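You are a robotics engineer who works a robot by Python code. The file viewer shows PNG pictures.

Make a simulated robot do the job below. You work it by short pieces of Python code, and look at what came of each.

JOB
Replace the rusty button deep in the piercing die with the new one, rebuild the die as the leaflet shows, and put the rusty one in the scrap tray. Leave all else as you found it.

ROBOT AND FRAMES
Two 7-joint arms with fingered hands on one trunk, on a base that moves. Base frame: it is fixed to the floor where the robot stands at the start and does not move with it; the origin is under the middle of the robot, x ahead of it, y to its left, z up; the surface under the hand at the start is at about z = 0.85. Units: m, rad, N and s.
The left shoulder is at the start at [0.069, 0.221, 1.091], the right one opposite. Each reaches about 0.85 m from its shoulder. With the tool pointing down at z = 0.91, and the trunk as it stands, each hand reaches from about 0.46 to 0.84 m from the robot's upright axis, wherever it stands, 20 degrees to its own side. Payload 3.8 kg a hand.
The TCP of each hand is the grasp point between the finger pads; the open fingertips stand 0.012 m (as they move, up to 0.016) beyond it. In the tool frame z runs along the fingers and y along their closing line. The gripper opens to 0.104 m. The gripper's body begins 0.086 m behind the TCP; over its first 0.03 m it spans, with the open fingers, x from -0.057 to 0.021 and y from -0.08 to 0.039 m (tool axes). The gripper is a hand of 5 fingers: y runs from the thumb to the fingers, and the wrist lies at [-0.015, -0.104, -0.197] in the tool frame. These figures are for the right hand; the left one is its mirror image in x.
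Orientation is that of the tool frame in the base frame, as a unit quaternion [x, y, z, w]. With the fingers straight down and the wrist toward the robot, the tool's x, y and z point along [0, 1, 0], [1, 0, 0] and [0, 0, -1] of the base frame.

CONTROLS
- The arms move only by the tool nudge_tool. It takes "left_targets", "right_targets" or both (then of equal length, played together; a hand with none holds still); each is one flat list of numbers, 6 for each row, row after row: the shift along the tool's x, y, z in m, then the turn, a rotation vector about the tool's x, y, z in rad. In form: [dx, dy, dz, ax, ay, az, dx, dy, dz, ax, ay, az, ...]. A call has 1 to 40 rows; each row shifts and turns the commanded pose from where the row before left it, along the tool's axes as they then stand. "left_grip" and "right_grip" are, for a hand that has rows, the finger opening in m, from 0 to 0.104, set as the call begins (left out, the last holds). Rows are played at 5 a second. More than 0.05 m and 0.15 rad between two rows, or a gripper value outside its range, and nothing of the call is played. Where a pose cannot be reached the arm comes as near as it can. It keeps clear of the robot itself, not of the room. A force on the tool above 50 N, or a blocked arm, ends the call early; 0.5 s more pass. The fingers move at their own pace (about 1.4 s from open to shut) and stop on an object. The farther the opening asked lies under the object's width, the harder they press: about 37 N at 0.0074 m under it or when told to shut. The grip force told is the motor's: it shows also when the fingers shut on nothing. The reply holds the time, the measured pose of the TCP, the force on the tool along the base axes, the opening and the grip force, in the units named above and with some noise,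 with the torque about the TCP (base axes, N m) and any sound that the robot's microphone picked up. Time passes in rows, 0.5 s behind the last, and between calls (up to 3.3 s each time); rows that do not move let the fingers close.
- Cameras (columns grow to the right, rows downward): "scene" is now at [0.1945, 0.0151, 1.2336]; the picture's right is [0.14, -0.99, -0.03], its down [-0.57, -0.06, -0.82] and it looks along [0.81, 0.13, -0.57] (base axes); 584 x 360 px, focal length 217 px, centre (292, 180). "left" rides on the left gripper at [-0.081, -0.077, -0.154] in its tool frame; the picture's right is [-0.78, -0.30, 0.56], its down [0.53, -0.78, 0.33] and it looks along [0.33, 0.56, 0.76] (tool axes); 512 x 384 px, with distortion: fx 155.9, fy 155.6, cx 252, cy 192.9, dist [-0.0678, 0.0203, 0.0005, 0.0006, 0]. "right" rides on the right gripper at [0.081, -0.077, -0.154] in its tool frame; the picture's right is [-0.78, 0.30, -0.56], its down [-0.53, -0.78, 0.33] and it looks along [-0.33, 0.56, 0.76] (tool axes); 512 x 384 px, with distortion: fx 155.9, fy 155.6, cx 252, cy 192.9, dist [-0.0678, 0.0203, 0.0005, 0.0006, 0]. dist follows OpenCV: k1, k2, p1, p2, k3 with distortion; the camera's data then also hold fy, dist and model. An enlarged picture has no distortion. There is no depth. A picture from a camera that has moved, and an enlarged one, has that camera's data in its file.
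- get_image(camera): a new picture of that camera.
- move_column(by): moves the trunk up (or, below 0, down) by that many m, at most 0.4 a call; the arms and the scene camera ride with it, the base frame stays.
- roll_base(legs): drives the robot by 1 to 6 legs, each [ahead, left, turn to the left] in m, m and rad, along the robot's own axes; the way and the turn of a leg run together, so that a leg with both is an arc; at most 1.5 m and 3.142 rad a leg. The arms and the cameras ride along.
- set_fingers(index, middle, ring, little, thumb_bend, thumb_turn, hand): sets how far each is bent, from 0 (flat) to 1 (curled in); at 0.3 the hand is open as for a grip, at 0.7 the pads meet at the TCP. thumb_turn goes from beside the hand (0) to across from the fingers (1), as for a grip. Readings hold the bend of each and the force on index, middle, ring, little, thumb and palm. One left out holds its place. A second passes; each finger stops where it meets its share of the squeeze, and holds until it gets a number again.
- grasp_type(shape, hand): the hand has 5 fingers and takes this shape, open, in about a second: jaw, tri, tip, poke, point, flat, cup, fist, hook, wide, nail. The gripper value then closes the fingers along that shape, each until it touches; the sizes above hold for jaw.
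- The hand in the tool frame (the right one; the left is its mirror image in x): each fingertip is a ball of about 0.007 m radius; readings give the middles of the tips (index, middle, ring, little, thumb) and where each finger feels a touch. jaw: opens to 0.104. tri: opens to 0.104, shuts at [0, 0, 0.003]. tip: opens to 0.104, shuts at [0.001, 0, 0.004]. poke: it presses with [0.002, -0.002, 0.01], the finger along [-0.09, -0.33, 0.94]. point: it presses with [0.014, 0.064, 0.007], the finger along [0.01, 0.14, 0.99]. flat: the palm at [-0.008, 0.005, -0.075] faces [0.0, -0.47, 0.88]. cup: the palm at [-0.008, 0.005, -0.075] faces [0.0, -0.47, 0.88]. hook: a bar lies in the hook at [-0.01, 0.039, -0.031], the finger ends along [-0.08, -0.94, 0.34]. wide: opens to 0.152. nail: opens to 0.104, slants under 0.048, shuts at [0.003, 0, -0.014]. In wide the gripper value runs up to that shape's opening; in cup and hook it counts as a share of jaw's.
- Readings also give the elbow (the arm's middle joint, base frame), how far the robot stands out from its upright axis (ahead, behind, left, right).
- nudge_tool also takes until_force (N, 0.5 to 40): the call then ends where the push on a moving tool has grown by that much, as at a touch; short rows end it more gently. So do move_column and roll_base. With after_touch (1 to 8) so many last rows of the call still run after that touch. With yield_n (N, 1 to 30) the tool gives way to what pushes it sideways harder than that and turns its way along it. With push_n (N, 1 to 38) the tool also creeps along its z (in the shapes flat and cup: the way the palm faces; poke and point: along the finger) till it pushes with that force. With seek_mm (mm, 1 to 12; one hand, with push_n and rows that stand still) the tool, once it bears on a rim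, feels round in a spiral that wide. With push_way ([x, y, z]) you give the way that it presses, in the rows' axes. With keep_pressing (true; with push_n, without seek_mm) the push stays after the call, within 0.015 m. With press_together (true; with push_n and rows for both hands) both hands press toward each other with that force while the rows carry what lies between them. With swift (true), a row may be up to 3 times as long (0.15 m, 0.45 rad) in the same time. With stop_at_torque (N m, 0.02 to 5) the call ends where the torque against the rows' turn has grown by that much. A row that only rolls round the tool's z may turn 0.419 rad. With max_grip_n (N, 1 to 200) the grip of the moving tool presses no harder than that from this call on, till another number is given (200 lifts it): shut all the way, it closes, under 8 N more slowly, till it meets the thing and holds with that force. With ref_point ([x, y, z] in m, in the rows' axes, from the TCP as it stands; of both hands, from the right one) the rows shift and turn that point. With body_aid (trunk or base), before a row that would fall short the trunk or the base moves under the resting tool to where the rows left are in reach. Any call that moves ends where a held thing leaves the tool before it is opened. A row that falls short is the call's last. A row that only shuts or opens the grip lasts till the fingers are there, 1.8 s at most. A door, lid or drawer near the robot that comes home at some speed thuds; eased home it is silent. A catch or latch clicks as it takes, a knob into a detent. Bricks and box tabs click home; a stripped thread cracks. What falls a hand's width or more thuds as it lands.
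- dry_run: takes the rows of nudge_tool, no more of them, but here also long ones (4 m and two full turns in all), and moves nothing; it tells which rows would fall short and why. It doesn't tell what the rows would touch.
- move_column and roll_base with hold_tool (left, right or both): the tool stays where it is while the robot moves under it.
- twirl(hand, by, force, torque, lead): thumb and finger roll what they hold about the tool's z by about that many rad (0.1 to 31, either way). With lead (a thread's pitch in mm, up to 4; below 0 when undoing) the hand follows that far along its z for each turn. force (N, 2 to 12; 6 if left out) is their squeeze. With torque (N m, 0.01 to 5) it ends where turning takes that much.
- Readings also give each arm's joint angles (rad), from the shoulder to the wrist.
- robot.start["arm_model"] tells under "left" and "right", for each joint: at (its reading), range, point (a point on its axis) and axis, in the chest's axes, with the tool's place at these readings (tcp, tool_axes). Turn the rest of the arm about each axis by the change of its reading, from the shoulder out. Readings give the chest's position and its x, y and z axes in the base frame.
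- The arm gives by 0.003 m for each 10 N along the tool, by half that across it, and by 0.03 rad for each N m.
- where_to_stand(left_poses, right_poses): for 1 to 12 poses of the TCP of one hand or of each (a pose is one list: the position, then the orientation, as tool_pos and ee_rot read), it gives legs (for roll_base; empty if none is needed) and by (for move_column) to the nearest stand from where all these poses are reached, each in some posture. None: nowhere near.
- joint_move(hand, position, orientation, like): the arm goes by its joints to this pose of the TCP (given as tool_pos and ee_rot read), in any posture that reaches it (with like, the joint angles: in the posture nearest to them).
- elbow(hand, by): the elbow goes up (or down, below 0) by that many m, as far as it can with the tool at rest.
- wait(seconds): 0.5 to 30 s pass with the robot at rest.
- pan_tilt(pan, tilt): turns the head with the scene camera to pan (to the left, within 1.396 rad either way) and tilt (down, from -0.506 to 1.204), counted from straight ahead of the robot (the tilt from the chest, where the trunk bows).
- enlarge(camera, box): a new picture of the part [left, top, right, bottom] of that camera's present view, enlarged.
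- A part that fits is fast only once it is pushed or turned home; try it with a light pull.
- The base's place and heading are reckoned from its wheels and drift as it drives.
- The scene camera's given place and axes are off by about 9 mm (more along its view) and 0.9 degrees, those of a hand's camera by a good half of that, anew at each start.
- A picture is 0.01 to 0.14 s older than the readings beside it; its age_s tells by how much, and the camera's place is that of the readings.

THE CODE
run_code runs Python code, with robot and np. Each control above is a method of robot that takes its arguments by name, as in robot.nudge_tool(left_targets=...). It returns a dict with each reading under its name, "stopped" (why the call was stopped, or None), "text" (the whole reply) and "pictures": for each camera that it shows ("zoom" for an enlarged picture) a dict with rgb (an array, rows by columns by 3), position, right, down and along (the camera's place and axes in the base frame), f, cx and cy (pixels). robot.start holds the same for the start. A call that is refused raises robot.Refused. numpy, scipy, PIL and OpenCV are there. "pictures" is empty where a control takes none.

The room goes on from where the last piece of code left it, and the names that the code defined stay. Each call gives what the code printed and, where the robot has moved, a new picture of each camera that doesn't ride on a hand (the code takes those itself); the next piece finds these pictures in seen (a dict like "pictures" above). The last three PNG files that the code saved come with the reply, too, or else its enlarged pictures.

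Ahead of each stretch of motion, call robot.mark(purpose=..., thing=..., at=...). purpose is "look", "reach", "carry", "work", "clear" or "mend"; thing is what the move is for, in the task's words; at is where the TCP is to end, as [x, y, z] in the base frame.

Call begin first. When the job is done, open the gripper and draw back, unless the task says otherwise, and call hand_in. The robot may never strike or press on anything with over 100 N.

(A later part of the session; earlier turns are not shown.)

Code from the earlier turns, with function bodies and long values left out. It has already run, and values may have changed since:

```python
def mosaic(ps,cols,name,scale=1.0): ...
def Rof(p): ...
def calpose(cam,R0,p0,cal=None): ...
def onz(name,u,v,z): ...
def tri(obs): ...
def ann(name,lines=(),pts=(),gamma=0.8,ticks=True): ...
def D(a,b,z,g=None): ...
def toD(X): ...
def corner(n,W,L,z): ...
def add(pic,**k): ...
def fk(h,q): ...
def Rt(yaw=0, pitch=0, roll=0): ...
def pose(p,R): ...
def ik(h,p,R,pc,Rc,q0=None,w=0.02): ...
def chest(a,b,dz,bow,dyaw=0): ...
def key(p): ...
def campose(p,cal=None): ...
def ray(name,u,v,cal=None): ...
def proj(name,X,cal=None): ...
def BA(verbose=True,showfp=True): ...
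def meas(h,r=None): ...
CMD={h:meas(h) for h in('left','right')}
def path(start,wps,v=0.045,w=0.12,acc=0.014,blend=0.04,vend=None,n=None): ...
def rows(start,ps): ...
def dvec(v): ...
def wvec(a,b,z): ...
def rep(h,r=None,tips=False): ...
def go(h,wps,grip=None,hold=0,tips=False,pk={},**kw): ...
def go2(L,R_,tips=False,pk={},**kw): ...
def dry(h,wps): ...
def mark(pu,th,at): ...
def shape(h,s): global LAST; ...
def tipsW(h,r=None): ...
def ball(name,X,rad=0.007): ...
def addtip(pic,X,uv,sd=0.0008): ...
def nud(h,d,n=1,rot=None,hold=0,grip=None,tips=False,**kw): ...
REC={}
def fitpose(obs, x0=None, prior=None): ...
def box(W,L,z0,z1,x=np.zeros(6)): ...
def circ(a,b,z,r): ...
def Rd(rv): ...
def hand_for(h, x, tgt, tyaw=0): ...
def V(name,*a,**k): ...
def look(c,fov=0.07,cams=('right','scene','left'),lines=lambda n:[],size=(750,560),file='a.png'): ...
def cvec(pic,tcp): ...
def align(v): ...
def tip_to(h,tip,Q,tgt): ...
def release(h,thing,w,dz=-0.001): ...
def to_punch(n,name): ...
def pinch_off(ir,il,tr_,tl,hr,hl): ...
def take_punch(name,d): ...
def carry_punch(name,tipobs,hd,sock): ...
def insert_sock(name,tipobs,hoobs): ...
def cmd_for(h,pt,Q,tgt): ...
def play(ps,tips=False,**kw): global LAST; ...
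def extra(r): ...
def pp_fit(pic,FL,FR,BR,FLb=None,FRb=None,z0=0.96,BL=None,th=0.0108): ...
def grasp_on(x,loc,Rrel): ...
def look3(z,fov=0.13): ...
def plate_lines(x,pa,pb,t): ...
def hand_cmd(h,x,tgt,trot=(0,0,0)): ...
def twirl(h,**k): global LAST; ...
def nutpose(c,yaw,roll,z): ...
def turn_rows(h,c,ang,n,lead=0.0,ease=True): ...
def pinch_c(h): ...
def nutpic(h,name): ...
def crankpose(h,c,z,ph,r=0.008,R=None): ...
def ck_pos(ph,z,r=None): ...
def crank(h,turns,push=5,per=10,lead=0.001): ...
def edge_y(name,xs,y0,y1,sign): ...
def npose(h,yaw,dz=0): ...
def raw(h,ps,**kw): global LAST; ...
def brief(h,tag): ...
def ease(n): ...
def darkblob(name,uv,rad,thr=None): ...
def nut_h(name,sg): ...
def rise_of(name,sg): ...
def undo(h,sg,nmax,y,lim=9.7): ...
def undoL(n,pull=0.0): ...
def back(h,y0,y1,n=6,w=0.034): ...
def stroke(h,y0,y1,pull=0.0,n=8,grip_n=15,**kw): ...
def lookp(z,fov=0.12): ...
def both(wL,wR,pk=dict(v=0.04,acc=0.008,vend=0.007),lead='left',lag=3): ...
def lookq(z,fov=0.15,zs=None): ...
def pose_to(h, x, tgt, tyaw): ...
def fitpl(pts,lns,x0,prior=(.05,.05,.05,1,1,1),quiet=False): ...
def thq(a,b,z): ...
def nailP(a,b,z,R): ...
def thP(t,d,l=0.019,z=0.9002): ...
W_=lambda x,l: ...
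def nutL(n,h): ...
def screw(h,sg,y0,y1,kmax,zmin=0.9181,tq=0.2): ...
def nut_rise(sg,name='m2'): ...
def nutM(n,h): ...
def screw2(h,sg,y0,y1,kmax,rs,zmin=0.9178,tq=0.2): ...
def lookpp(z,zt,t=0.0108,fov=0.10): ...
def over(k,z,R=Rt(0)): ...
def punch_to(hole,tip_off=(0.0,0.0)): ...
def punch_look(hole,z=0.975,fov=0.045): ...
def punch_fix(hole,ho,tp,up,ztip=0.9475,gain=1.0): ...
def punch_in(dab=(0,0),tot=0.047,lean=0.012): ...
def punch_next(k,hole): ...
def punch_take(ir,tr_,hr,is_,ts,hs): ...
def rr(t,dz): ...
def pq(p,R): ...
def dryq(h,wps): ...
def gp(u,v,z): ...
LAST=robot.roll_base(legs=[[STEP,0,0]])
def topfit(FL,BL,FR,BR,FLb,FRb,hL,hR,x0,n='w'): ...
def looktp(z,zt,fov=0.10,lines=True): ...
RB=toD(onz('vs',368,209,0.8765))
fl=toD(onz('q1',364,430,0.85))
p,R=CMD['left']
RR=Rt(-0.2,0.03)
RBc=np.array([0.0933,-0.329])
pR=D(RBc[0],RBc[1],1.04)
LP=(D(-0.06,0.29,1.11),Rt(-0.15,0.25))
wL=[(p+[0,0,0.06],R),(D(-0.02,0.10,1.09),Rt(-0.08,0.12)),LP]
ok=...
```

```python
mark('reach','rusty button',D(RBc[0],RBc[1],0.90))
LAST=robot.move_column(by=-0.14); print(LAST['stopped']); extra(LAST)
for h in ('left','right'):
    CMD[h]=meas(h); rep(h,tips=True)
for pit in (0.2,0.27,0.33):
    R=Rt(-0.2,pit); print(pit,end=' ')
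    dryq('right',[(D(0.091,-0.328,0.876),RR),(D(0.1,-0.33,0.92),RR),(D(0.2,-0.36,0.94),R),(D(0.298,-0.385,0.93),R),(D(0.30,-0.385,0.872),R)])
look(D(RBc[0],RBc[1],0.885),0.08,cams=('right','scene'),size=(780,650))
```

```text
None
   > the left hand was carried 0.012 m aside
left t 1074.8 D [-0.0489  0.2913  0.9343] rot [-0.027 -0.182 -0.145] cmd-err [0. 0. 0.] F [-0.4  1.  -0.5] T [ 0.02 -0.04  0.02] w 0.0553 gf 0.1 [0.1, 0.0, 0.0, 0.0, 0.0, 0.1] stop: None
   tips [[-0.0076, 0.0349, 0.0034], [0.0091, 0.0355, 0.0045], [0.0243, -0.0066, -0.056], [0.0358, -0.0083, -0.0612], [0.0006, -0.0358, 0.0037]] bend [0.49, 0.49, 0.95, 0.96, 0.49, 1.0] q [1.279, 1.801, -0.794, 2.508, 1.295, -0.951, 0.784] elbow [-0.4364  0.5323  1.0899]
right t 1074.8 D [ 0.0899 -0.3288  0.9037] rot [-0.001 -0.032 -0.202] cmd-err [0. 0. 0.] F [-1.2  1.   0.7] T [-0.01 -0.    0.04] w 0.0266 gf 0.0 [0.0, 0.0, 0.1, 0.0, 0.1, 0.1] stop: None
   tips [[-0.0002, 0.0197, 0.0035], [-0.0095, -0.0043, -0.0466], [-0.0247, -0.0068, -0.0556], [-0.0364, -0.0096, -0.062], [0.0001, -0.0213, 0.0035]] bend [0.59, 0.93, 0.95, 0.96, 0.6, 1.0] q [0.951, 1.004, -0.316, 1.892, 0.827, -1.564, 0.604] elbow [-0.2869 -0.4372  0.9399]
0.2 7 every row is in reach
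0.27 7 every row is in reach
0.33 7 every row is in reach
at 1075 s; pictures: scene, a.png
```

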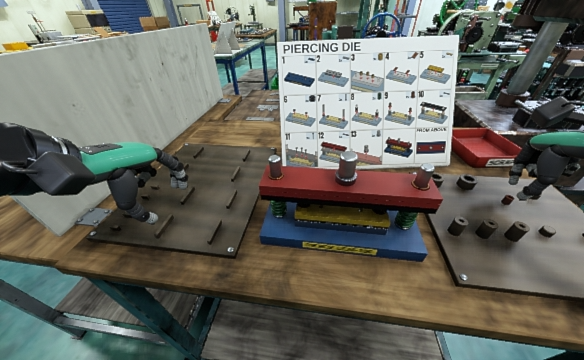

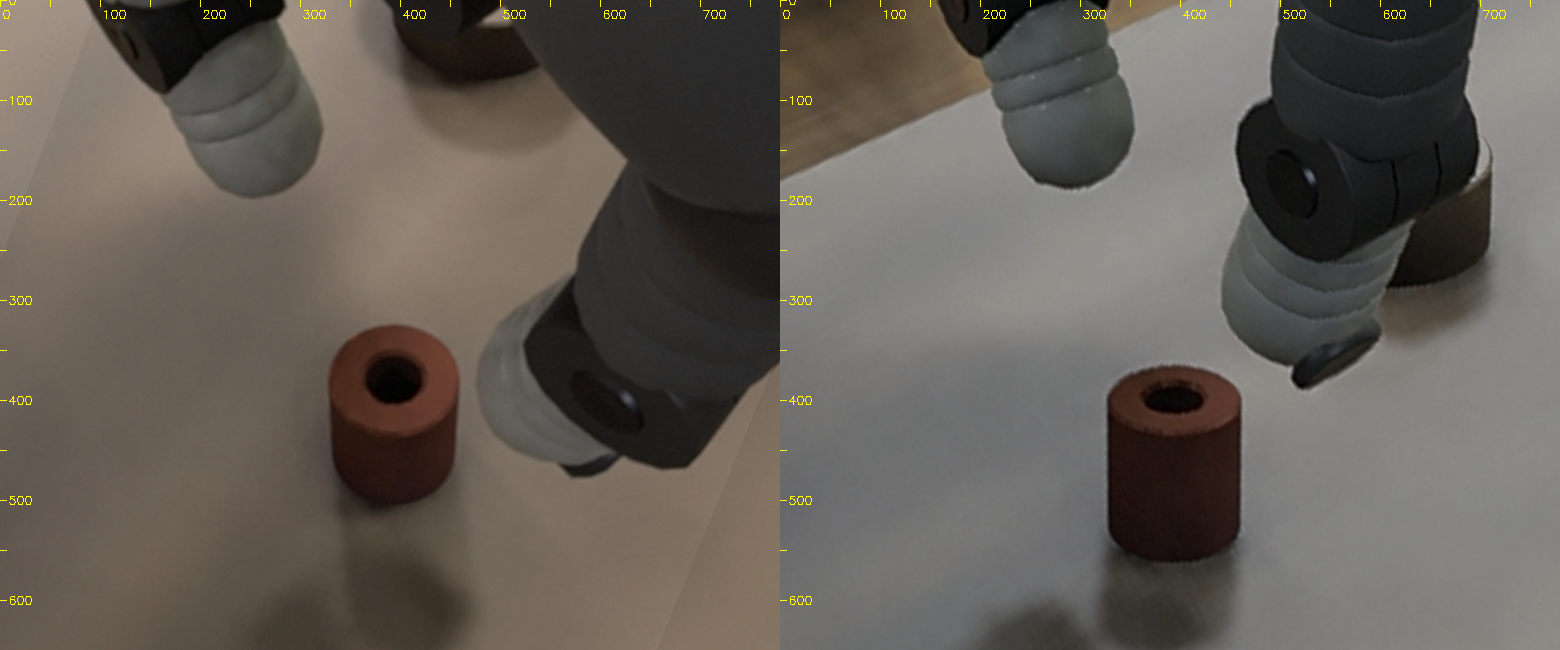

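```python
ti=toD(tri([('vr',254,129),('vs',288,123)])[0]); tt=toD(tri([('vr',564,377),('vs',520,287)])[0]); hd=toD(tri([('vr',394,380),('vs',394,399)])[0])
d=hd-(ti+tt)/2; print(ti,tt,hd,d,[toD(t) for t in tipsW('right')[[0,4]]])
p,R=CMD['right']
dz=max(d[2]-0.0052,0.8755-p[2])
tg=p+wvec(d[0],d[1],dz); print(toD(tg))
assert np.abs(d[:2]).max()<0.006
mark('reach','rusty button',tg)
ps=[(p+wvec(d[0]*f,d[1]*f,dz*g),R) for f,g in ((0.5,0.2),(0.9,0.5),(1,0.75),(1,0.92),(1,1))]
play({'right':ps},tips=True)
look(D(RBc[0],RBc[1],0.875),0.07,cams=('right','scene'),size=(780,600))
```

```text
[ 0.1121 -0.3326  0.9001] [ 0.0715 -0.3253  0.8996] [ 0.0918 -0.3279  0.8772] [ 0.0001  0.0011 -0.0226] [array([ 0.1092, -0.333 ,  0.9008]), array([ 0.0691, -0.3245,  0.8995])]
[ 0.0899 -0.3277  0.8759]
right t 1076.6 D [ 0.0913 -0.3268  0.8753] rot [-0.001 -0.029 -0.202] cmd-err [ 1.4  0.9 -0.6] F [ 0.5 -0.5  1.3] T [ 0.    0.06 -0.03] w 0.0266 gf 0.1 [0.0, 0.0, 0.0, 0.0, 1.7, 0.0] stop: None
   tips [[-0.0002, 0.0197, 0.0035], [-0.0095, -0.0043, -0.0466], [-0.0247, -0.0068, -0.0556], [-0.0364, -0.0096, -0.062], [0.0001, -0.0213, 0.0035]] bend [0.59, 0.93, 0.95, 0.96, 0.6, 1.0] q [0.874, 1.009, -0.316, 1.904, 0.801, -1.501, 0.623] elbow [-0.2914 -0.4408  0.9279]
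   > right_touch: [-, -, -, -, [0.0047, -0.0241, 0.0112]]
at 1077 s; pictures: scene, a.png
```

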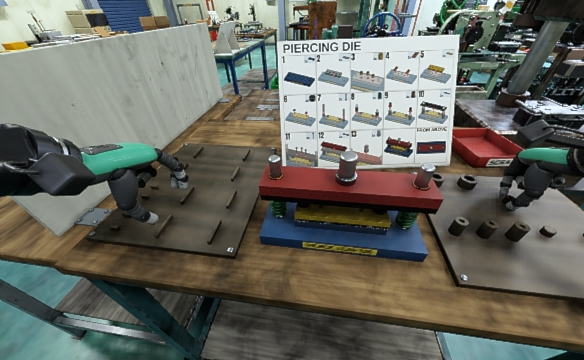

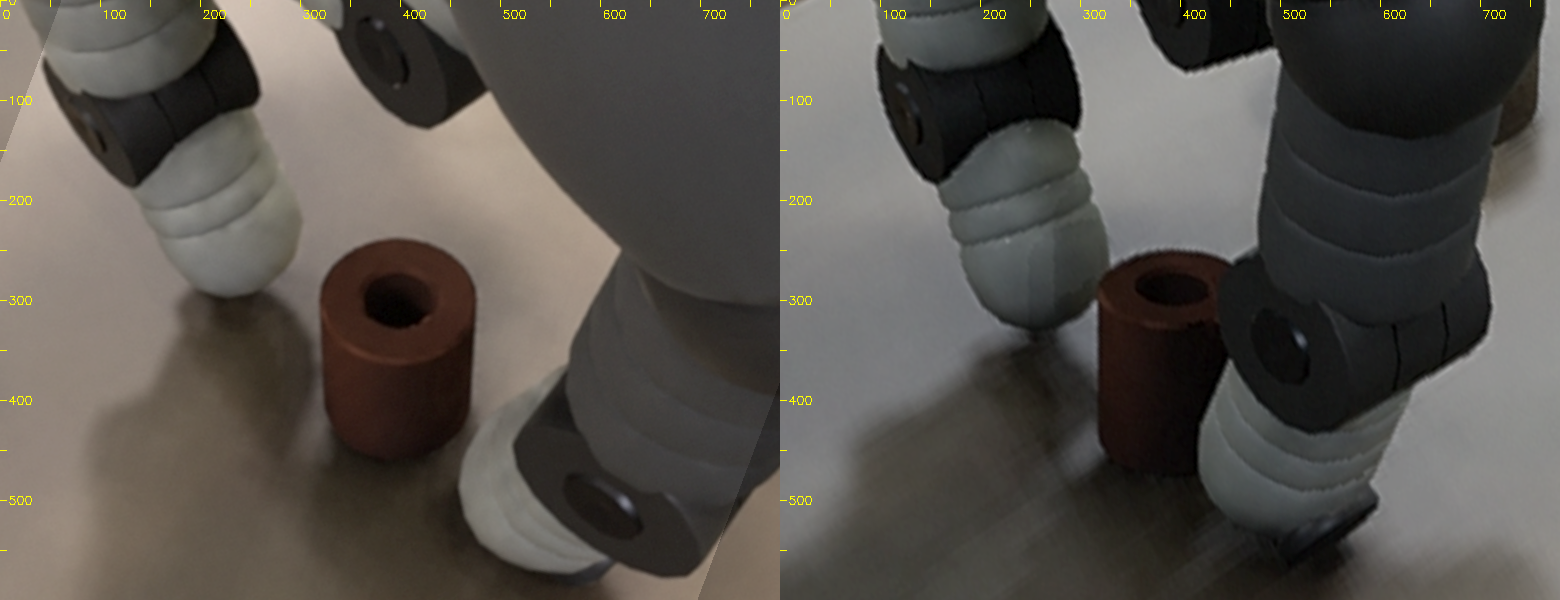

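```python
ti=toD(tri([('vr',226,222),('vs',256,254)])[0]); tt=toD(tri([('vr',555,482),('vs',508,448)])[0]); hd=toD(tri([('vr',398,301),('vs',394,290)])[0])
d=hd-(ti+tt)/2; print(ti,tt,hd,d)
assert np.abs(d[:2]).max()<0.004
pm,_=meas('right'); p,R=CMD['right']
pn=(pm+p)/2+wvec(d[0],d[1],0.0009)
play({'right':[(pn,R)]*2},right_grip=0.0,max_grip_n=5,tips=True)
ff=LAST['right_finger forces']
if min(ff[0],ff[4])>3 and LAST['right_width']>0.004:
    p,R=CMD['right']; mark('carry','rusty button to the scrap tray',D(0.30,-0.385,0.875))
    go('right',[(p+[0,0,0.025],R)],pk=dict(v=0.012,acc=0.005,vend=0.012),tips=True)
p,R=meas('right'); look(p+[0,0,-0.007],0.07,cams=('right','scene'),size=(780,600))
```

```text
[ 0.1131 -0.3311  0.8708] [ 0.0722 -0.3225  0.8715] [ 0.0918 -0.328   0.8771] [-0.0008 -0.0012  0.0059]
right t 1077.5 D [ 0.0893 -0.3281  0.8763] rot [-0.    -0.027 -0.202] cmd-err [-0.7  0.1 -0.1] F [-1.6  0.2  4.8] T [0.03 0.11 0.01] w 0.0067 gf 2.2 [1.2, 0.0, 0.0, 0.1, 4.2, 0.0] stop: None
   tips [[0.0016, 0.011, 0.0051], [-0.0095, -0.0043, -0.0466], [-0.0247, -0.0068, -0.0556], [-0.0364, -0.0096, -0.062], [-0.0004, -0.0153, 0.0046]] bend [0.65, 0.93, 0.95, 0.96, 0.66, 1.0] q [0.874, 1.012, -0.314, 1.902, 0.805, -1.501, 0.62] elbow [-0.2914 -0.4408  0.9279]
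   > right_touch: [[0.0013, 0.0049, 0.0049], -, -, -, [0.0028, -0.0155, 0.0108]]
at 1078 s; pictures: scene, a.png
```

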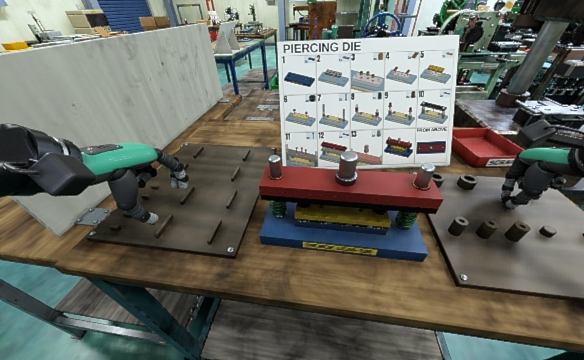

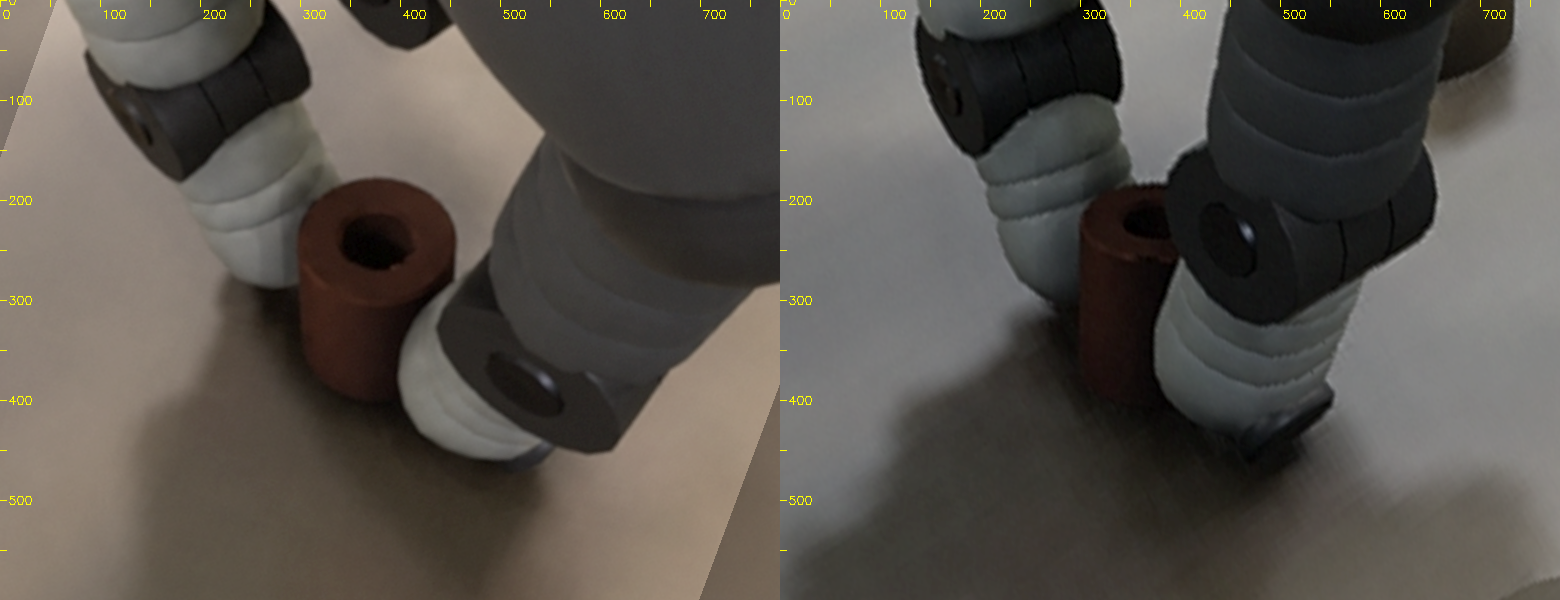

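```python
p,R=CMD['right']
play({'right':[(p+[0,0,0.0016],R)]*3},right_grip=0.0,max_grip_n=5,tips=True)
ff=LAST['right_finger forces']
if min(ff[0],ff[4])>3 and LAST['right_width']>0.003:
    p,R=CMD['right']; mark('carry','rusty button to the scrap tray',D(0.30,-0.385,0.875))
    go('right',[(p+[0,0,0.025],R)],pk=dict(v=0.012,acc=0.005,vend=0.012),tips=True)
p,R=meas('right'); look(p+[0,0,-0.007],0.07,cams=('right','scene'),size=(780,600))
V('q1','scene',D(0.29,-0.38,0.87),0.30,(780,600)); 
tr=[np.array([D(a,b,0.882) for a,b in ((0.229,-0.333),(0.251,-0.46),(0.392,-0.435),(0.37,-0.31),(0.229,-0.333))]),circ(0.30,-0.385,0.853,0.007)]
mosaic([ann('q1',gamma=.7,lines=tr)],1,'b.png')
```

```text
right t 1078.8 D [ 0.0896 -0.3281  0.8763] rot [-0.003 -0.03  -0.202] cmd-err [-0.4  0.1 -1.7] F [ 0.7 -0.3 -0.4] T [-0.01 -0.03  0.  ] w 0.0049 gf 5.1 [6.4, 0.0, 0.0, 0.1, 6.5, 0.0] stop: None
   tips [[0.0013, 0.0106, 0.0046], [-0.009, -0.0037, -0.0563], [-0.0253, -0.0062, -0.063], [-0.0369, -0.0072, -0.0691], [0.0002, -0.0132, 0.0023]] bend [0.66, 0.99, 1.0, 1.0, 0.67, 1.0] q [0.873, 1.012, -0.314, 1.904, 0.805, -1.501, 0.621] elbow [-0.2914 -0.4408  0.9279]
   > left_mean force: [0.04, 0.28, -0.02]
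   > right_mean force: [-0.42, -0.02, -0.4]
   > right_touch: [[0.0002, 0.0051, 0.0036], -, -, -, [0.0002, -0.0081, 0.0041]]
right t 1079.8 D [ 0.0908 -0.3294  0.9005] rot [-0.001 -0.029 -0.205] cmd-err [ 0.9 -1.1 -1.9] F [ 0.1 -0.1 -0.7] T [-0.    0.01 -0.01] w 0.0049 gf 5.3 [6.3, 0.1, 0.1, 0.1, 6.2, 0.1] stop: None
   tips [[0.0013, 0.0106, 0.0046], [-0.0088, -0.0029, -0.0574], [-0.0245, -0.0055, -0.0646], [-0.0368, -0.0062, -0.0687], [0.0002, -0.0132, 0.0023]] bend [0.66, 0.99, 1.0, 1.0, 0.67, 1.0] q [0.939, 1.005, -0.309, 1.895, 0.829, -1.559, 0.604] elbow [-0.2855 -0.4395  0.9396]
   > right_touch: [[0.0011, 0.0056, 0.004], -, -, -, [0.0001, -0.0083, 0.0039]]
at 1080 s; pictures: scene, a.png, b.png
```

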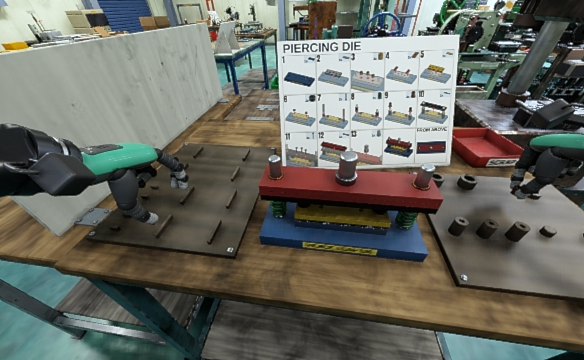

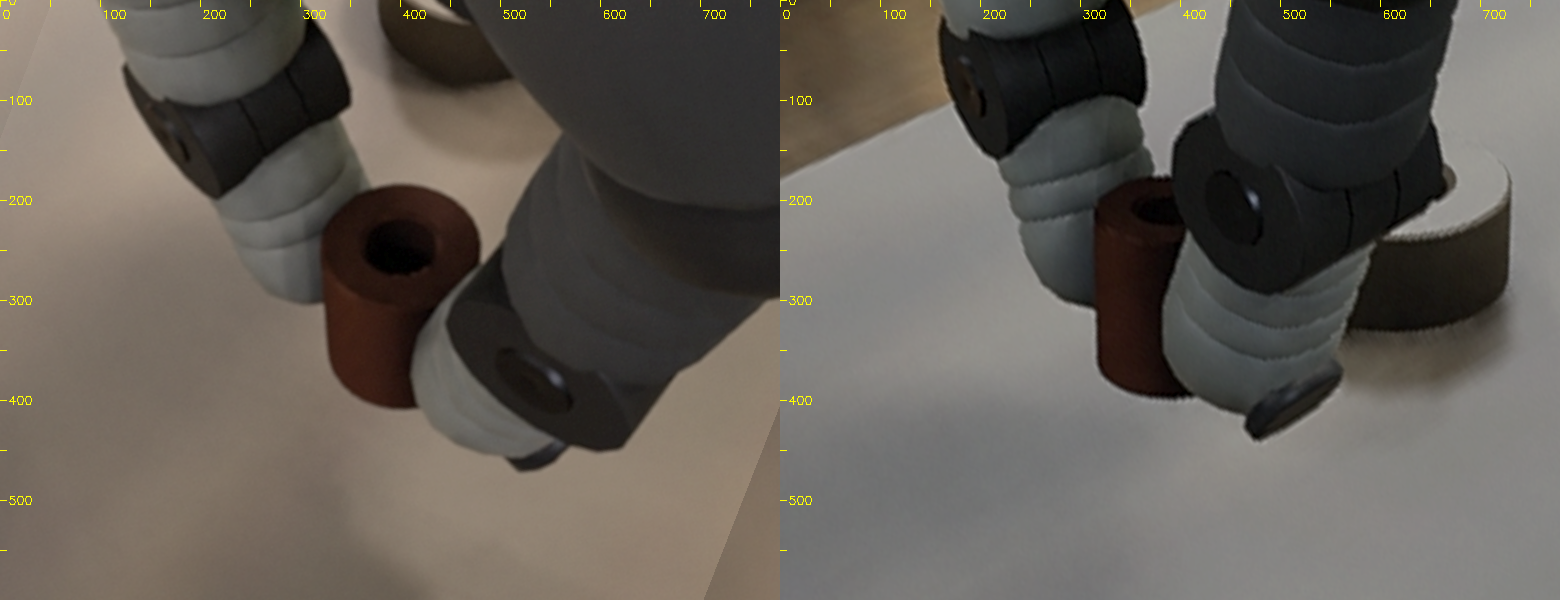

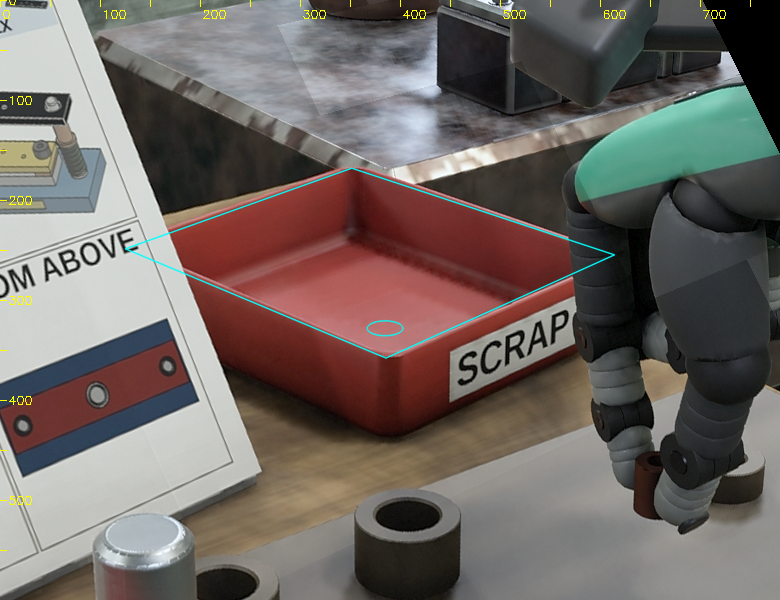

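```python
b=robot.get_image(camera='scene')['pictures']['scene']; Rc,pc=calpose('scene',Rof(b),np.array(b['position'],float))
ray=lambda u,v: Rc@np.array([(u-292)/216.9,(v-180)/216.9,1])
d0=ray(450.5,165); B0=pc+d0*(0.852-pc[2])/d0[2]; print('bottom right',toD(B0))
e=wvec(0.172,-0.985,0); d1=ray(459,36); T0=pc+d1*((B0-pc)@e)/(d1@e); print('top right',toD(T0))
u=(T0-B0)/np.linalg.norm(T0-B0); nrm=np.cross(e,u); nrm*=-np.sign(nrm@wvec(1,0,0))
for yaw,pit in ((-0.2,0.2),(-0.1,0.22),(-0.05,0.25)):
    R=Rt(yaw,pit)
    for z in (0.93,0.875):
        c=D(0.298,-0.385,z)+R@[0.081,-0.077,-0.154]; k=D(0.298,-0.385,z)+R@[0.024,0.06,-0.05]
        print(yaw,pit,z,toD(c).round(3),'cam in front',((c-B0)@nrm).round(3),'right of edge',((c-B0)@e).round(3),'| knuckle',((k-B0)@nrm).round(3),((k-B0)@e).round(3))
    dryq('right',[(D(0.11,-0.335,0.925),RR),(D(0.2,-0.365,0.935),R),(D(0.298,-0.385,0.925),R),(D(0.30,-0.385,0.869),R)])
```

```text
bottom right [ 0.2324 -0.2848  0.852 ]
top right [ 0.3837 -0.2583  1.1116]
-0.2 0.2 0.93 [ 0.21  -0.285  1.066] cam in front 0.128 right of edge -0.004 | knuckle -0.017 0.105
-0.2 0.2 0.875 [ 0.21  -0.285  1.011] cam in front 0.1 right of edge -0.004 | knuckle -0.045 0.105
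6 every row is in reach
-0.1 0.22 0.93 [ 0.198 -0.294  1.063] cam in front 0.138 right of edge 0.003 | knuckle -0.015 0.1
-0.1 0.22 0.875 [ 0.198 -0.294  1.008] cam in front 0.11 right of edge 0.003 | knuckle -0.043 0.1
7 every row is in reach
-0.05 0.25 0.93 [ 0.189 -0.298  1.06 ] cam in front 0.144 right of edge 0.006 | knuckle -0.012 0.097
-0.05 0.25 0.875 [ 0.189 -0.298  1.005] cam in front 0.116 right of edge 0.006 | knuckle -0.04 0.097
7 every row is in reach
at 1080 s; pictures: scene
```

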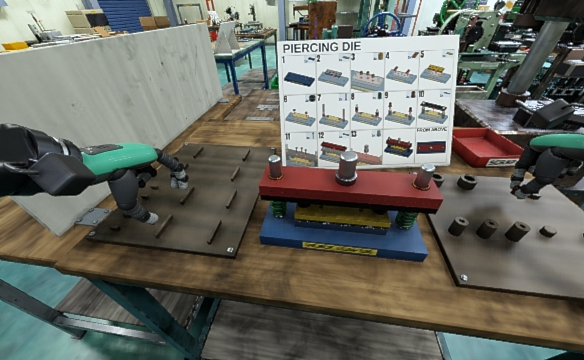

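```python
RTy=Rt(-0.15,0.2)
mark('carry','rusty button into the scrap tray',D(0.302,-0.385,0.871))
go('right',[(D(0.12,-0.337,0.925),RR),(D(0.21,-0.365,0.935),RTy),(D(0.302,-0.385,0.928),RTy),(D(0.302,-0.385,0.884),RTy)],pk=dict(v=0.03,acc=0.008,vend=0.005,blend=0.03),tips=True)
if LAST['stopped'] is None and np.linalg.norm(LAST['right_force'])<2.5:
    p,R=CMD['right']
    play({'right':[(p+[0,0,-z],R) for z in (0.004,0.008,0.011,0.013,0.015,0.017)]},until_force=2.5,tips=True)
p,R=meas('right'); look(p+[0,0,-0.005],0.16,cams=('right','scene'),size=(780,650))
```

```text
right t 1082.8 D [ 0.3012 -0.3856  0.8818] rot [-0.018 -0.201 -0.149] cmd-err [-0.8 -0.6 -2.2] F [-0.7 -0.1 -0.5] T [-0.03 -0.02  0.  ] w 0.0029 gf 5.0 [6.4, 0.0, 0.0, 0.1, 6.3, 0.0] stop: None
   tips [[0.0013, 0.0106, 0.0046], [-0.0088, -0.0029, -0.0574], [-0.0245, -0.0055, -0.0646], [-0.0368, -0.0062, -0.0687], [0.0014, -0.0134, 0.0041]] bend [0.66, 0.99, 1.0, 1.0, 0.68, 1.0] q [1.478, 0.536, -0.506, 0.77, 0.627, -1.023, 0.079] elbow [-0.1583 -0.3349  0.9798]
   > right_touch: [[0.0007, 0.0045, 0.0052], -, -, -, [0.0009, -0.008, 0.0038]]
right t 1084.6 D [ 0.3027 -0.3855  0.8704] rot [-0.018 -0.201 -0.149] cmd-err [ 1.  -0.3  4.2] F [-0.2 -0.5  1. ] T [ 0.04  0.02 -0.02] w 0.0024 gf 4.5 [6.4, 0.0, 0.0, 0.0, 7.6, 0.0] stop: stopped in row 6 (right hand): the force on the tool changed by as much as was asked; the commanded pose now lies on the row's line, as far along as the tool got
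   tips [[0.0013, 0.0106, 0.0046], [-0.0088, -0.0029, -0.0574], [-0.0245, -0.0055, -0.0646], [-0.0368, -0.0062, -0.0687], [0.0014, -0.0134, 0.0041]] bend [0.66, 0.99, 1.0, 1.0, 0.68, 1.0] q [1.457, 0.532, -0.503, 0.766, 0.623, -1.0, 0.08] elbow [-0.1605 -0.3327  0.9756]
   > right_touch: [[0.0009, 0.0049, 0.0058], -, -, -, [0.0011, -0.009, 0.0047]]
at 1085 s; pictures: scene, a.png
```

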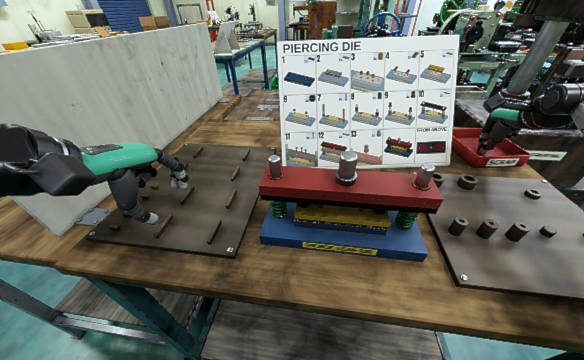

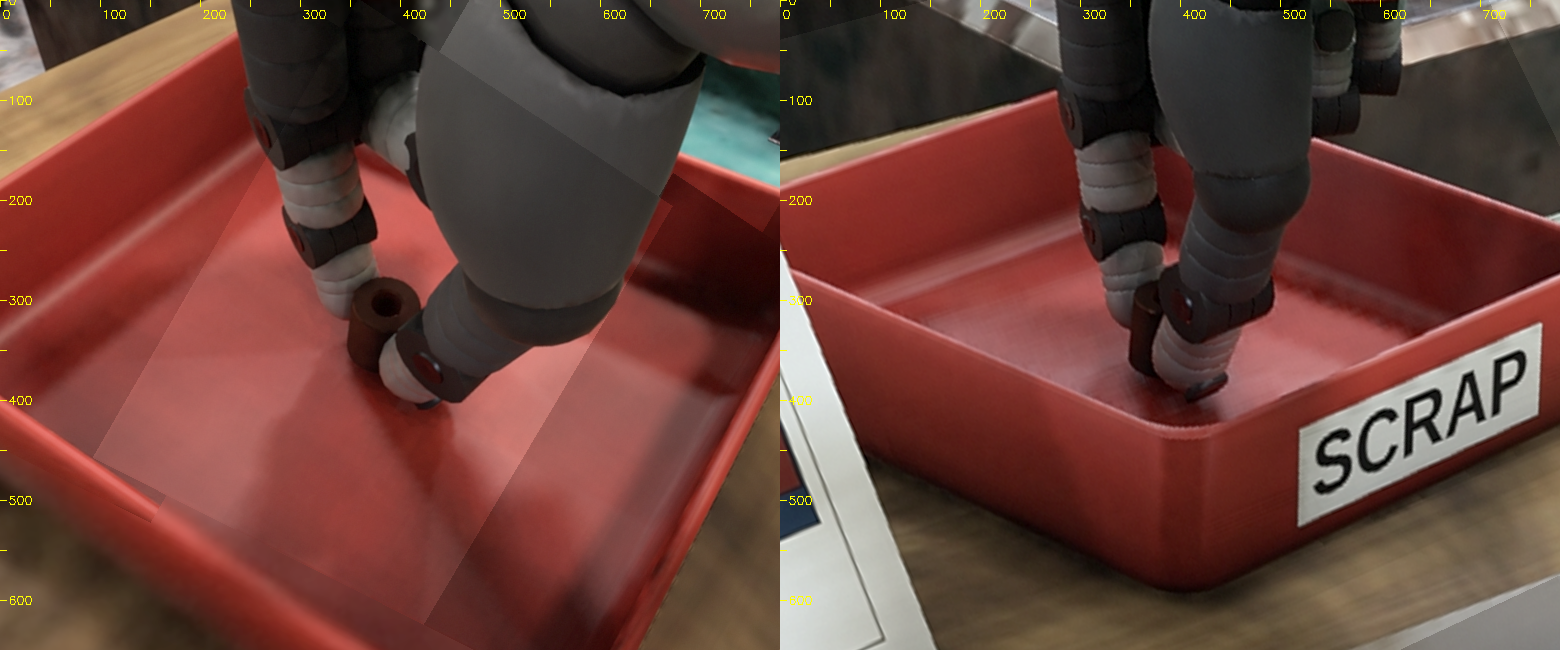

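```python
CMD['right']=(meas('right')[0],RTy)
mark('clear','rusty button in the scrap tray',CMD['right'][0]+[0,0,0.003])
nud('right',(0,0,0.003),1,hold=2,grip=0.028,tips=True)
ff=LAST['right_finger forces']
if LAST['right_width']>0.018:
    p,R=CMD['right']; pe=D(0.03,-0.33,0.975)
    mark('clear','rusty button in the scrap tray',pe)
    go('right',[(p+wvec(-0.004,0,0.075),R),(D(0.18,-0.36,0.97),R),(pe,Rt(-0.1,0.15))],pk=dict(v=0.035,acc=0.008,vend=0.008,blend=0.03),tips=True)
V('q1','scene',D(0.30,-0.385,0.865),0.22,(780,600)); V('q2','right',D(0.30,-0.385,0.865),0.22,(780,600))
mosaic([ann('q1',gamma=.7,lines=tr[:1]),ann('q2',gamma=.7)],2,'a.png')
```

```text
right t 1086.4 D [ 0.3027 -0.3855  0.8738] rot [-0.019 -0.202 -0.149] cmd-err [0.  0.  0.4] F [ 0.5 -1.1  0.7] T [-0.04  0.02  0.03] w 0.0283 gf 0.1 [0.1, 0.0, 0.0, 0.1, 0.1, 0.0] stop: None
   tips [[0.0008, 0.0216, 0.0042], [-0.008, -0.0047, -0.049], [-0.0245, -0.0071, -0.0564], [-0.0364, -0.008, -0.0626], [0.0, -0.022, 0.0033]] bend [0.58, 0.94, 0.95, 0.96, 0.6, 1.0] q [1.463, 0.532, -0.503, 0.766, 0.623, -1.005, 0.079] elbow [-0.1624 -0.3345  0.9735]
   > left_mean force: [0.08, 0.13, 0.18]
   > right_mean force: [-0.01, -0.12, 0.03]
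right t 1089.7 D [ 0.0299 -0.3303  0.9755] rot [-0.011 -0.154 -0.099] cmd-err [-0.1 -0.3  0.5] F [ 1.  -0.4  0.5] T [ 0.    0.   -0.01] w 0.0283 gf 0.0 [0.0, 0.0, 0.0, 0.1, 0.0, 0.0] stop: None
   tips [[0.0008, 0.0216, 0.0042], [-0.0076, -0.0043, -0.0474], [-0.0245, -0.0071, -0.0564], [-0.0364, -0.008, -0.0626], [0.0, -0.022, 0.0033]] bend [0.58, 0.93, 0.95, 0.96, 0.6, 1.0] q [0.728, 1.129, 0.065, 2.149, 0.995, -1.595, 0.559] elbow [-0.3283 -0.4646  0.9474]
at 1090 s; pictures: scene, a.png
```

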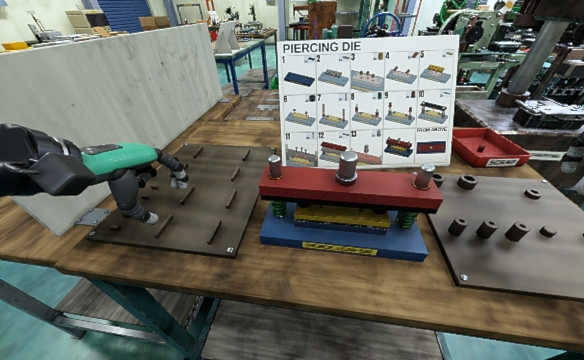

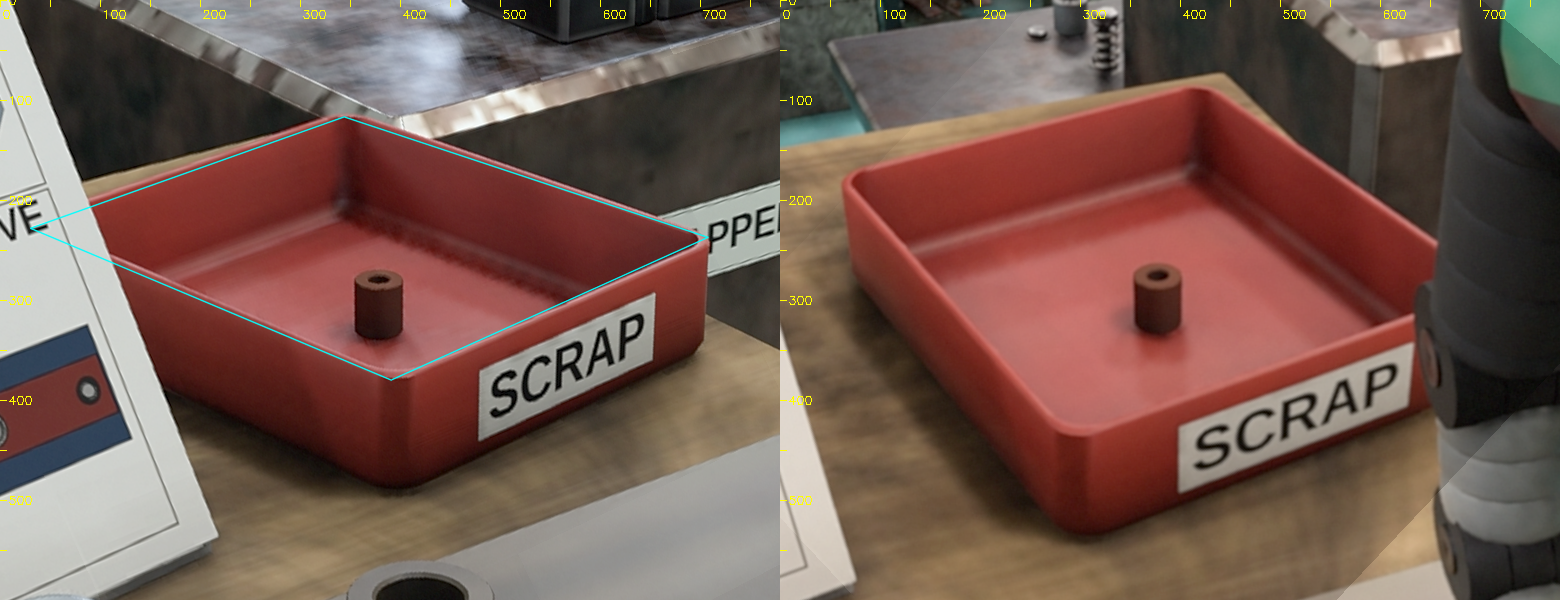

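```python
V('w','scene',D(0,0,0.925),0.33,(1600,900),maxtiles=12)
V('q1','scene',D(0.255,-0.13,0.94),0.34,(1600,600),maxtiles=8)
mosaic([ann('w',gamma=.5),ann('q1',gamma=.9)],1,'a.png')
```

```text
at 1090 s; pictures: a.png
```

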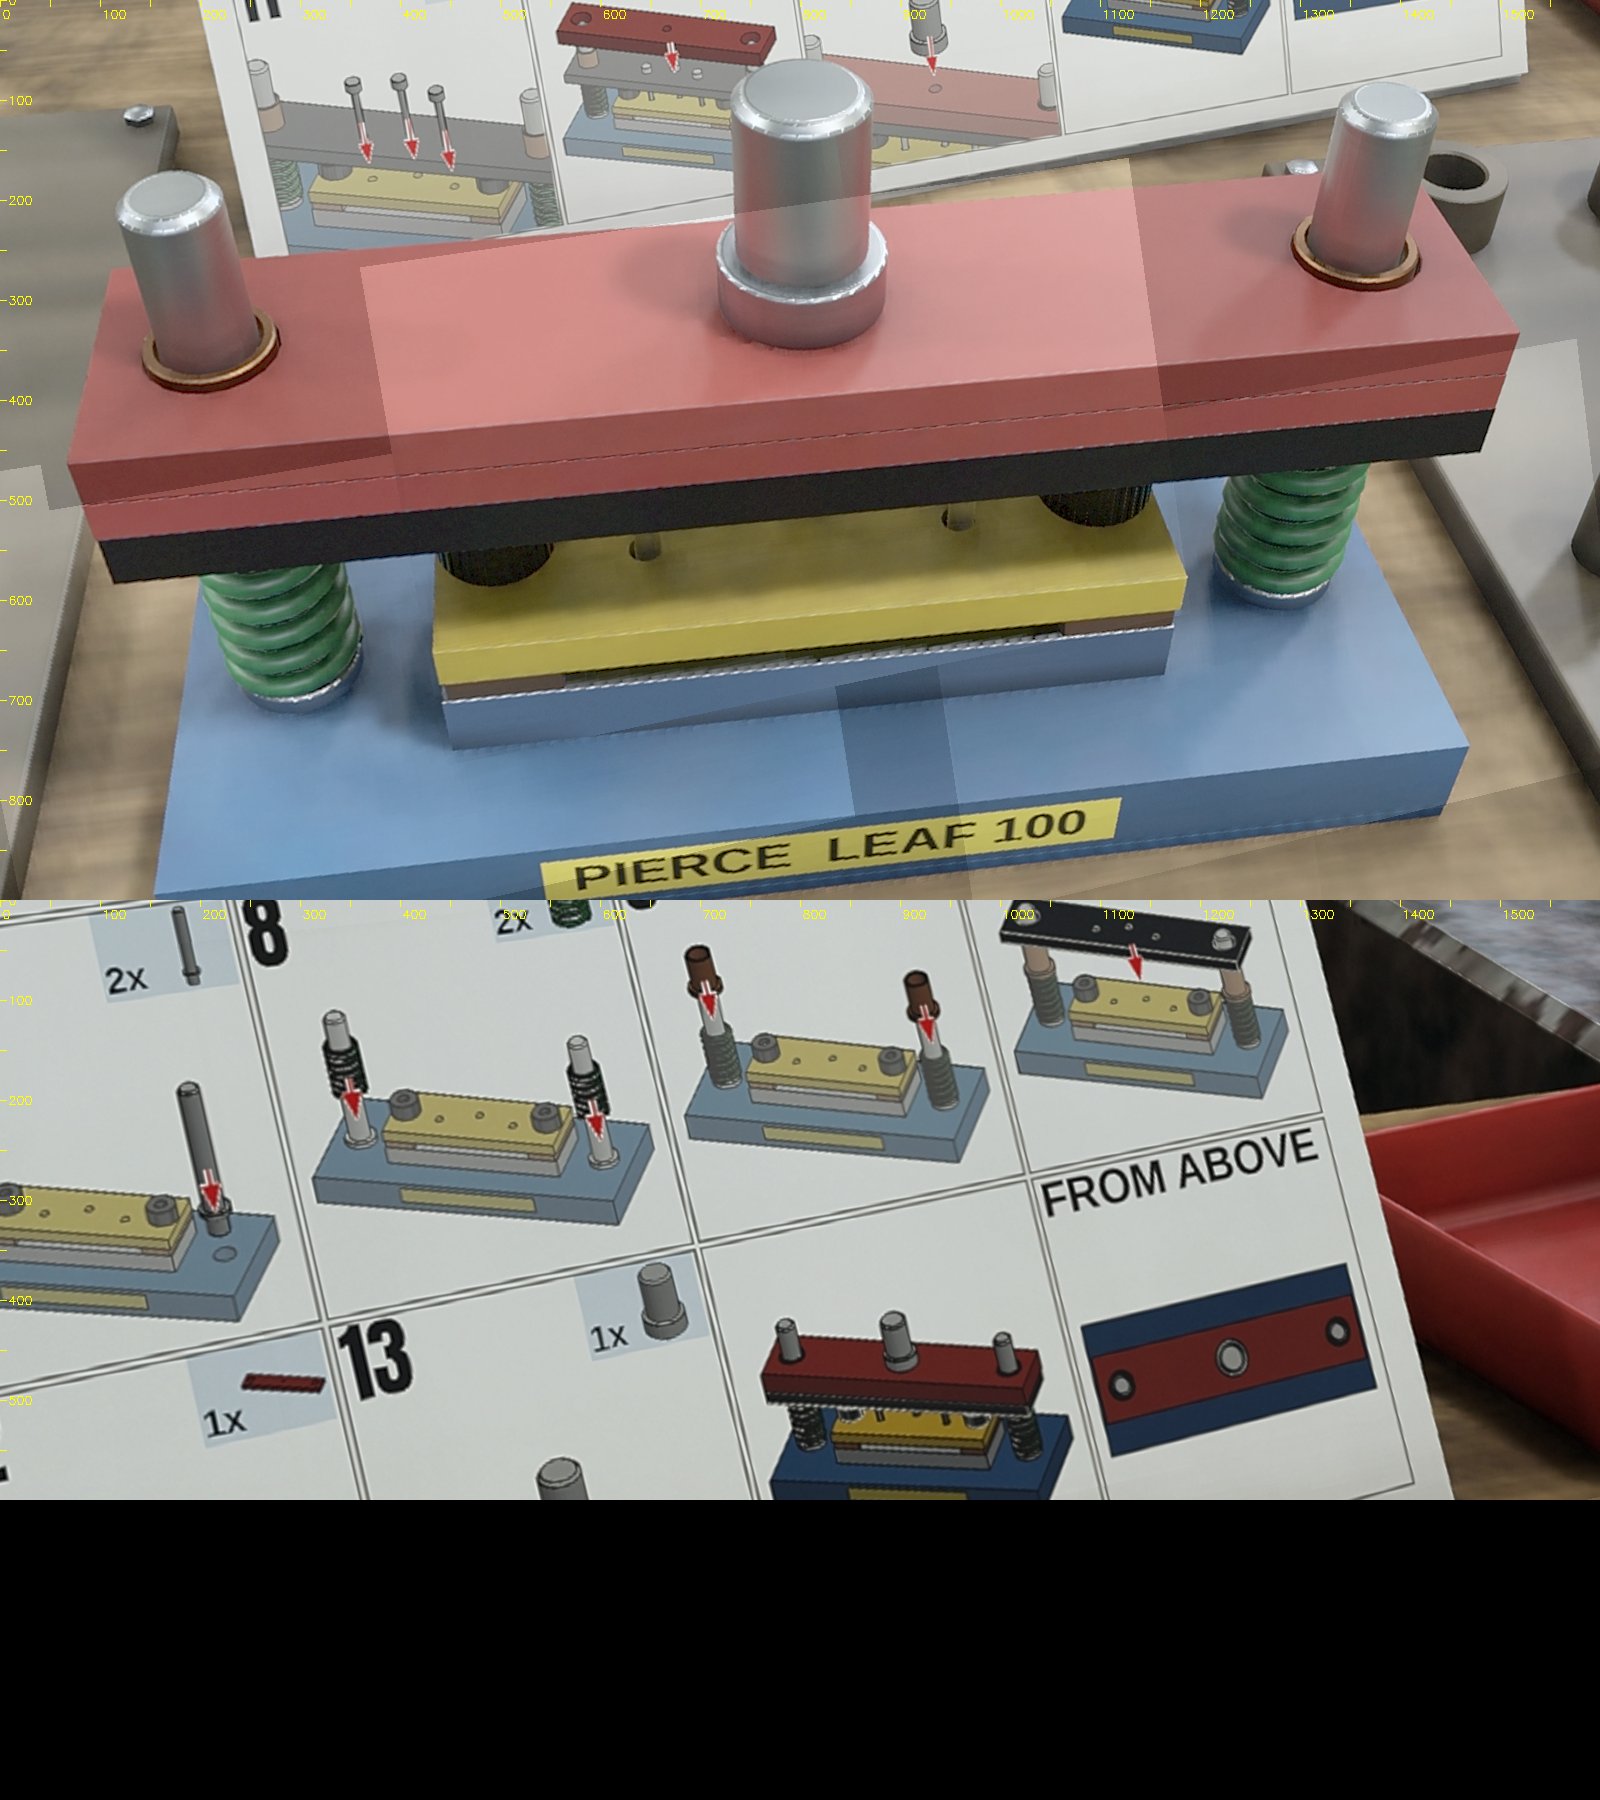

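```python
CMD['left']=meas('left')
pl,Rl=CMD['left']; pr,Rr=CMD['right']
wL=[(pl+wvec(0.005,0,0.09),Rl)]; wR=[(pr+wvec(-0.03,0,0.055),Rr)]
ps,ok=both(wL,wR,pk=dict(v=0.025,acc=0.007,vend=0.006),lead='left',lag=0)
if ok:
    mark('clear','hands clear of the die',wR[0][0])
    play(ps,tips=True,left_grip=0.09,right_grip=0.09)
    V('w','scene',D(0.1,0.0,0.88),1.15,(1600,800),maxtiles=10,zf=3); mosaic([ann('w',gamma=.7)],1,'a.png')
```

```text
7 min tcp 0.622 min cam 0.471
every row is in reach
left t 1091.4 D [-0.0412  0.2905  1.0209] rot [-0.028 -0.176 -0.145] cmd-err [ 1.   0.3 -0.5] F [ 0.3 -1.2  0.2] T [-0.01  0.02 -0.03] w 0.0884 gf 0.1 [0.1, 0.0, 0.1, 0.0, 0.1, 0.0] stop: None
   tips [[-0.0091, 0.0522, 0.0036], [0.0082, 0.0514, 0.0045], [0.0243, -0.0066, -0.056], [0.0358, -0.0083, -0.0612], [-0.0001, -0.0536, 0.0032]] bend [0.36, 0.36, 0.95, 0.96, 0.36, 0.98] q [1.381, 1.606, -0.553, 2.365, 1.496, -1.285, 0.686] elbow [-0.3938  0.5378  1.0693]
right t 1091.4 D [ 0.0005 -0.3285  1.0297] rot [-0.01  -0.152 -0.1  ] cmd-err [ 0.6  1.6 -0.5] F [-0.1  0.2 -0.5] T [-0.02 -0.01 -0.04] w 0.091 gf 0.1 [0.1, 0.1, 0.0, 0.0, 0.0, 0.0] stop: None
   tips [[0.0002, 0.0514, 0.0042], [-0.0076, -0.0043, -0.0474], [-0.0245, -0.0071, -0.0564], [-0.0364, -0.008, -0.0626], [-0.0005, -0.0525, 0.0029]] bend [0.35, 0.93, 0.95, 0.96, 0.34, 0.98] q [0.894, 1.176, 0.07, 2.161, 1.121, -1.731, 0.578] elbow [-0.3196 -0.4717  0.9751]
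at 1091 s; pictures: scene, a.png
```

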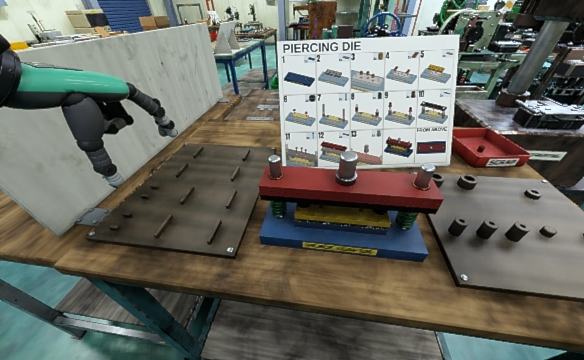

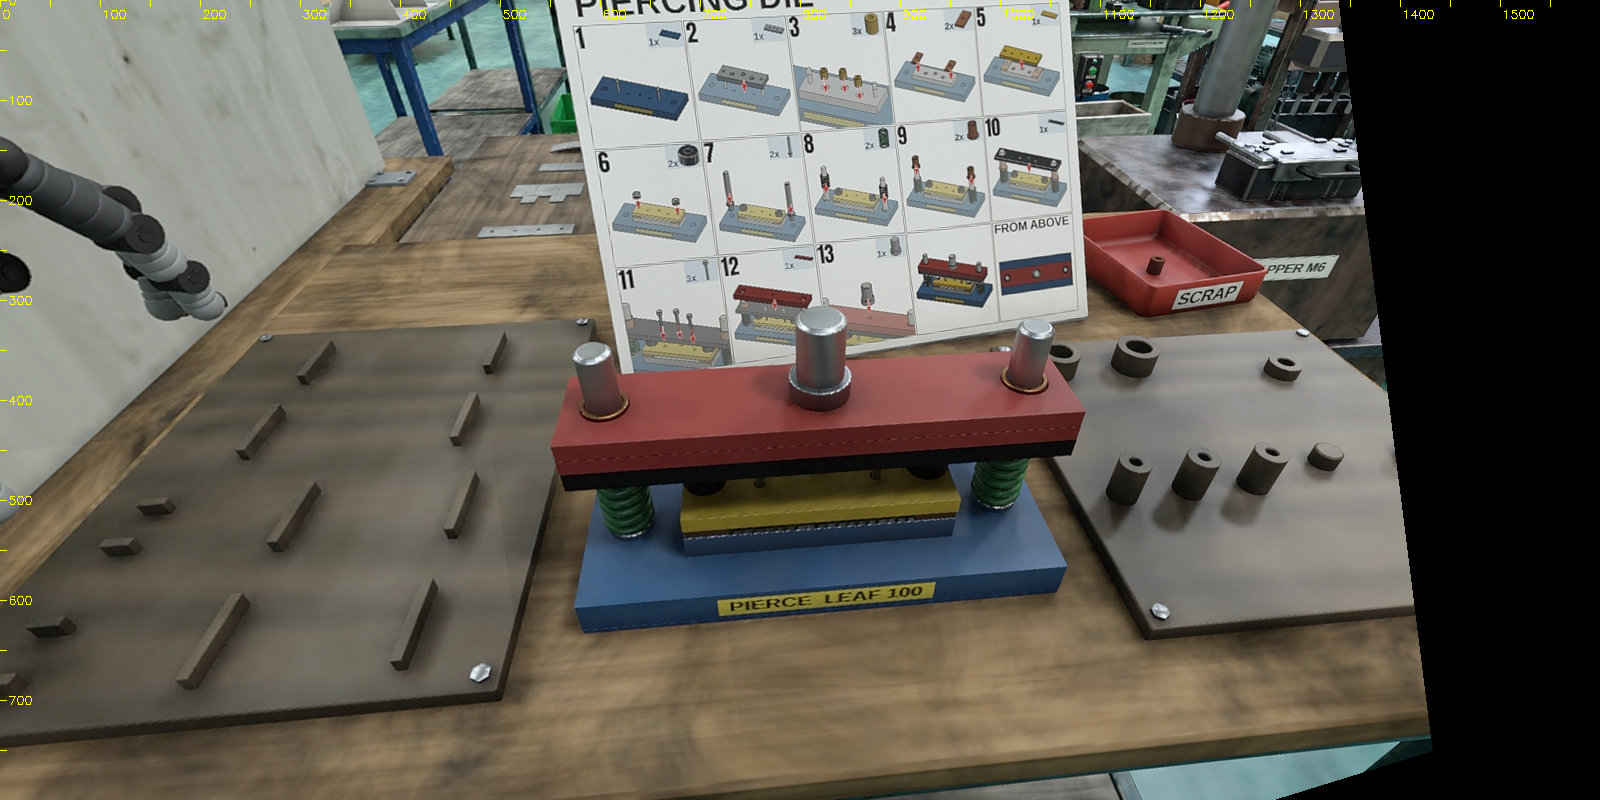

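Request:
hand_in()

```text
Handed in.
```

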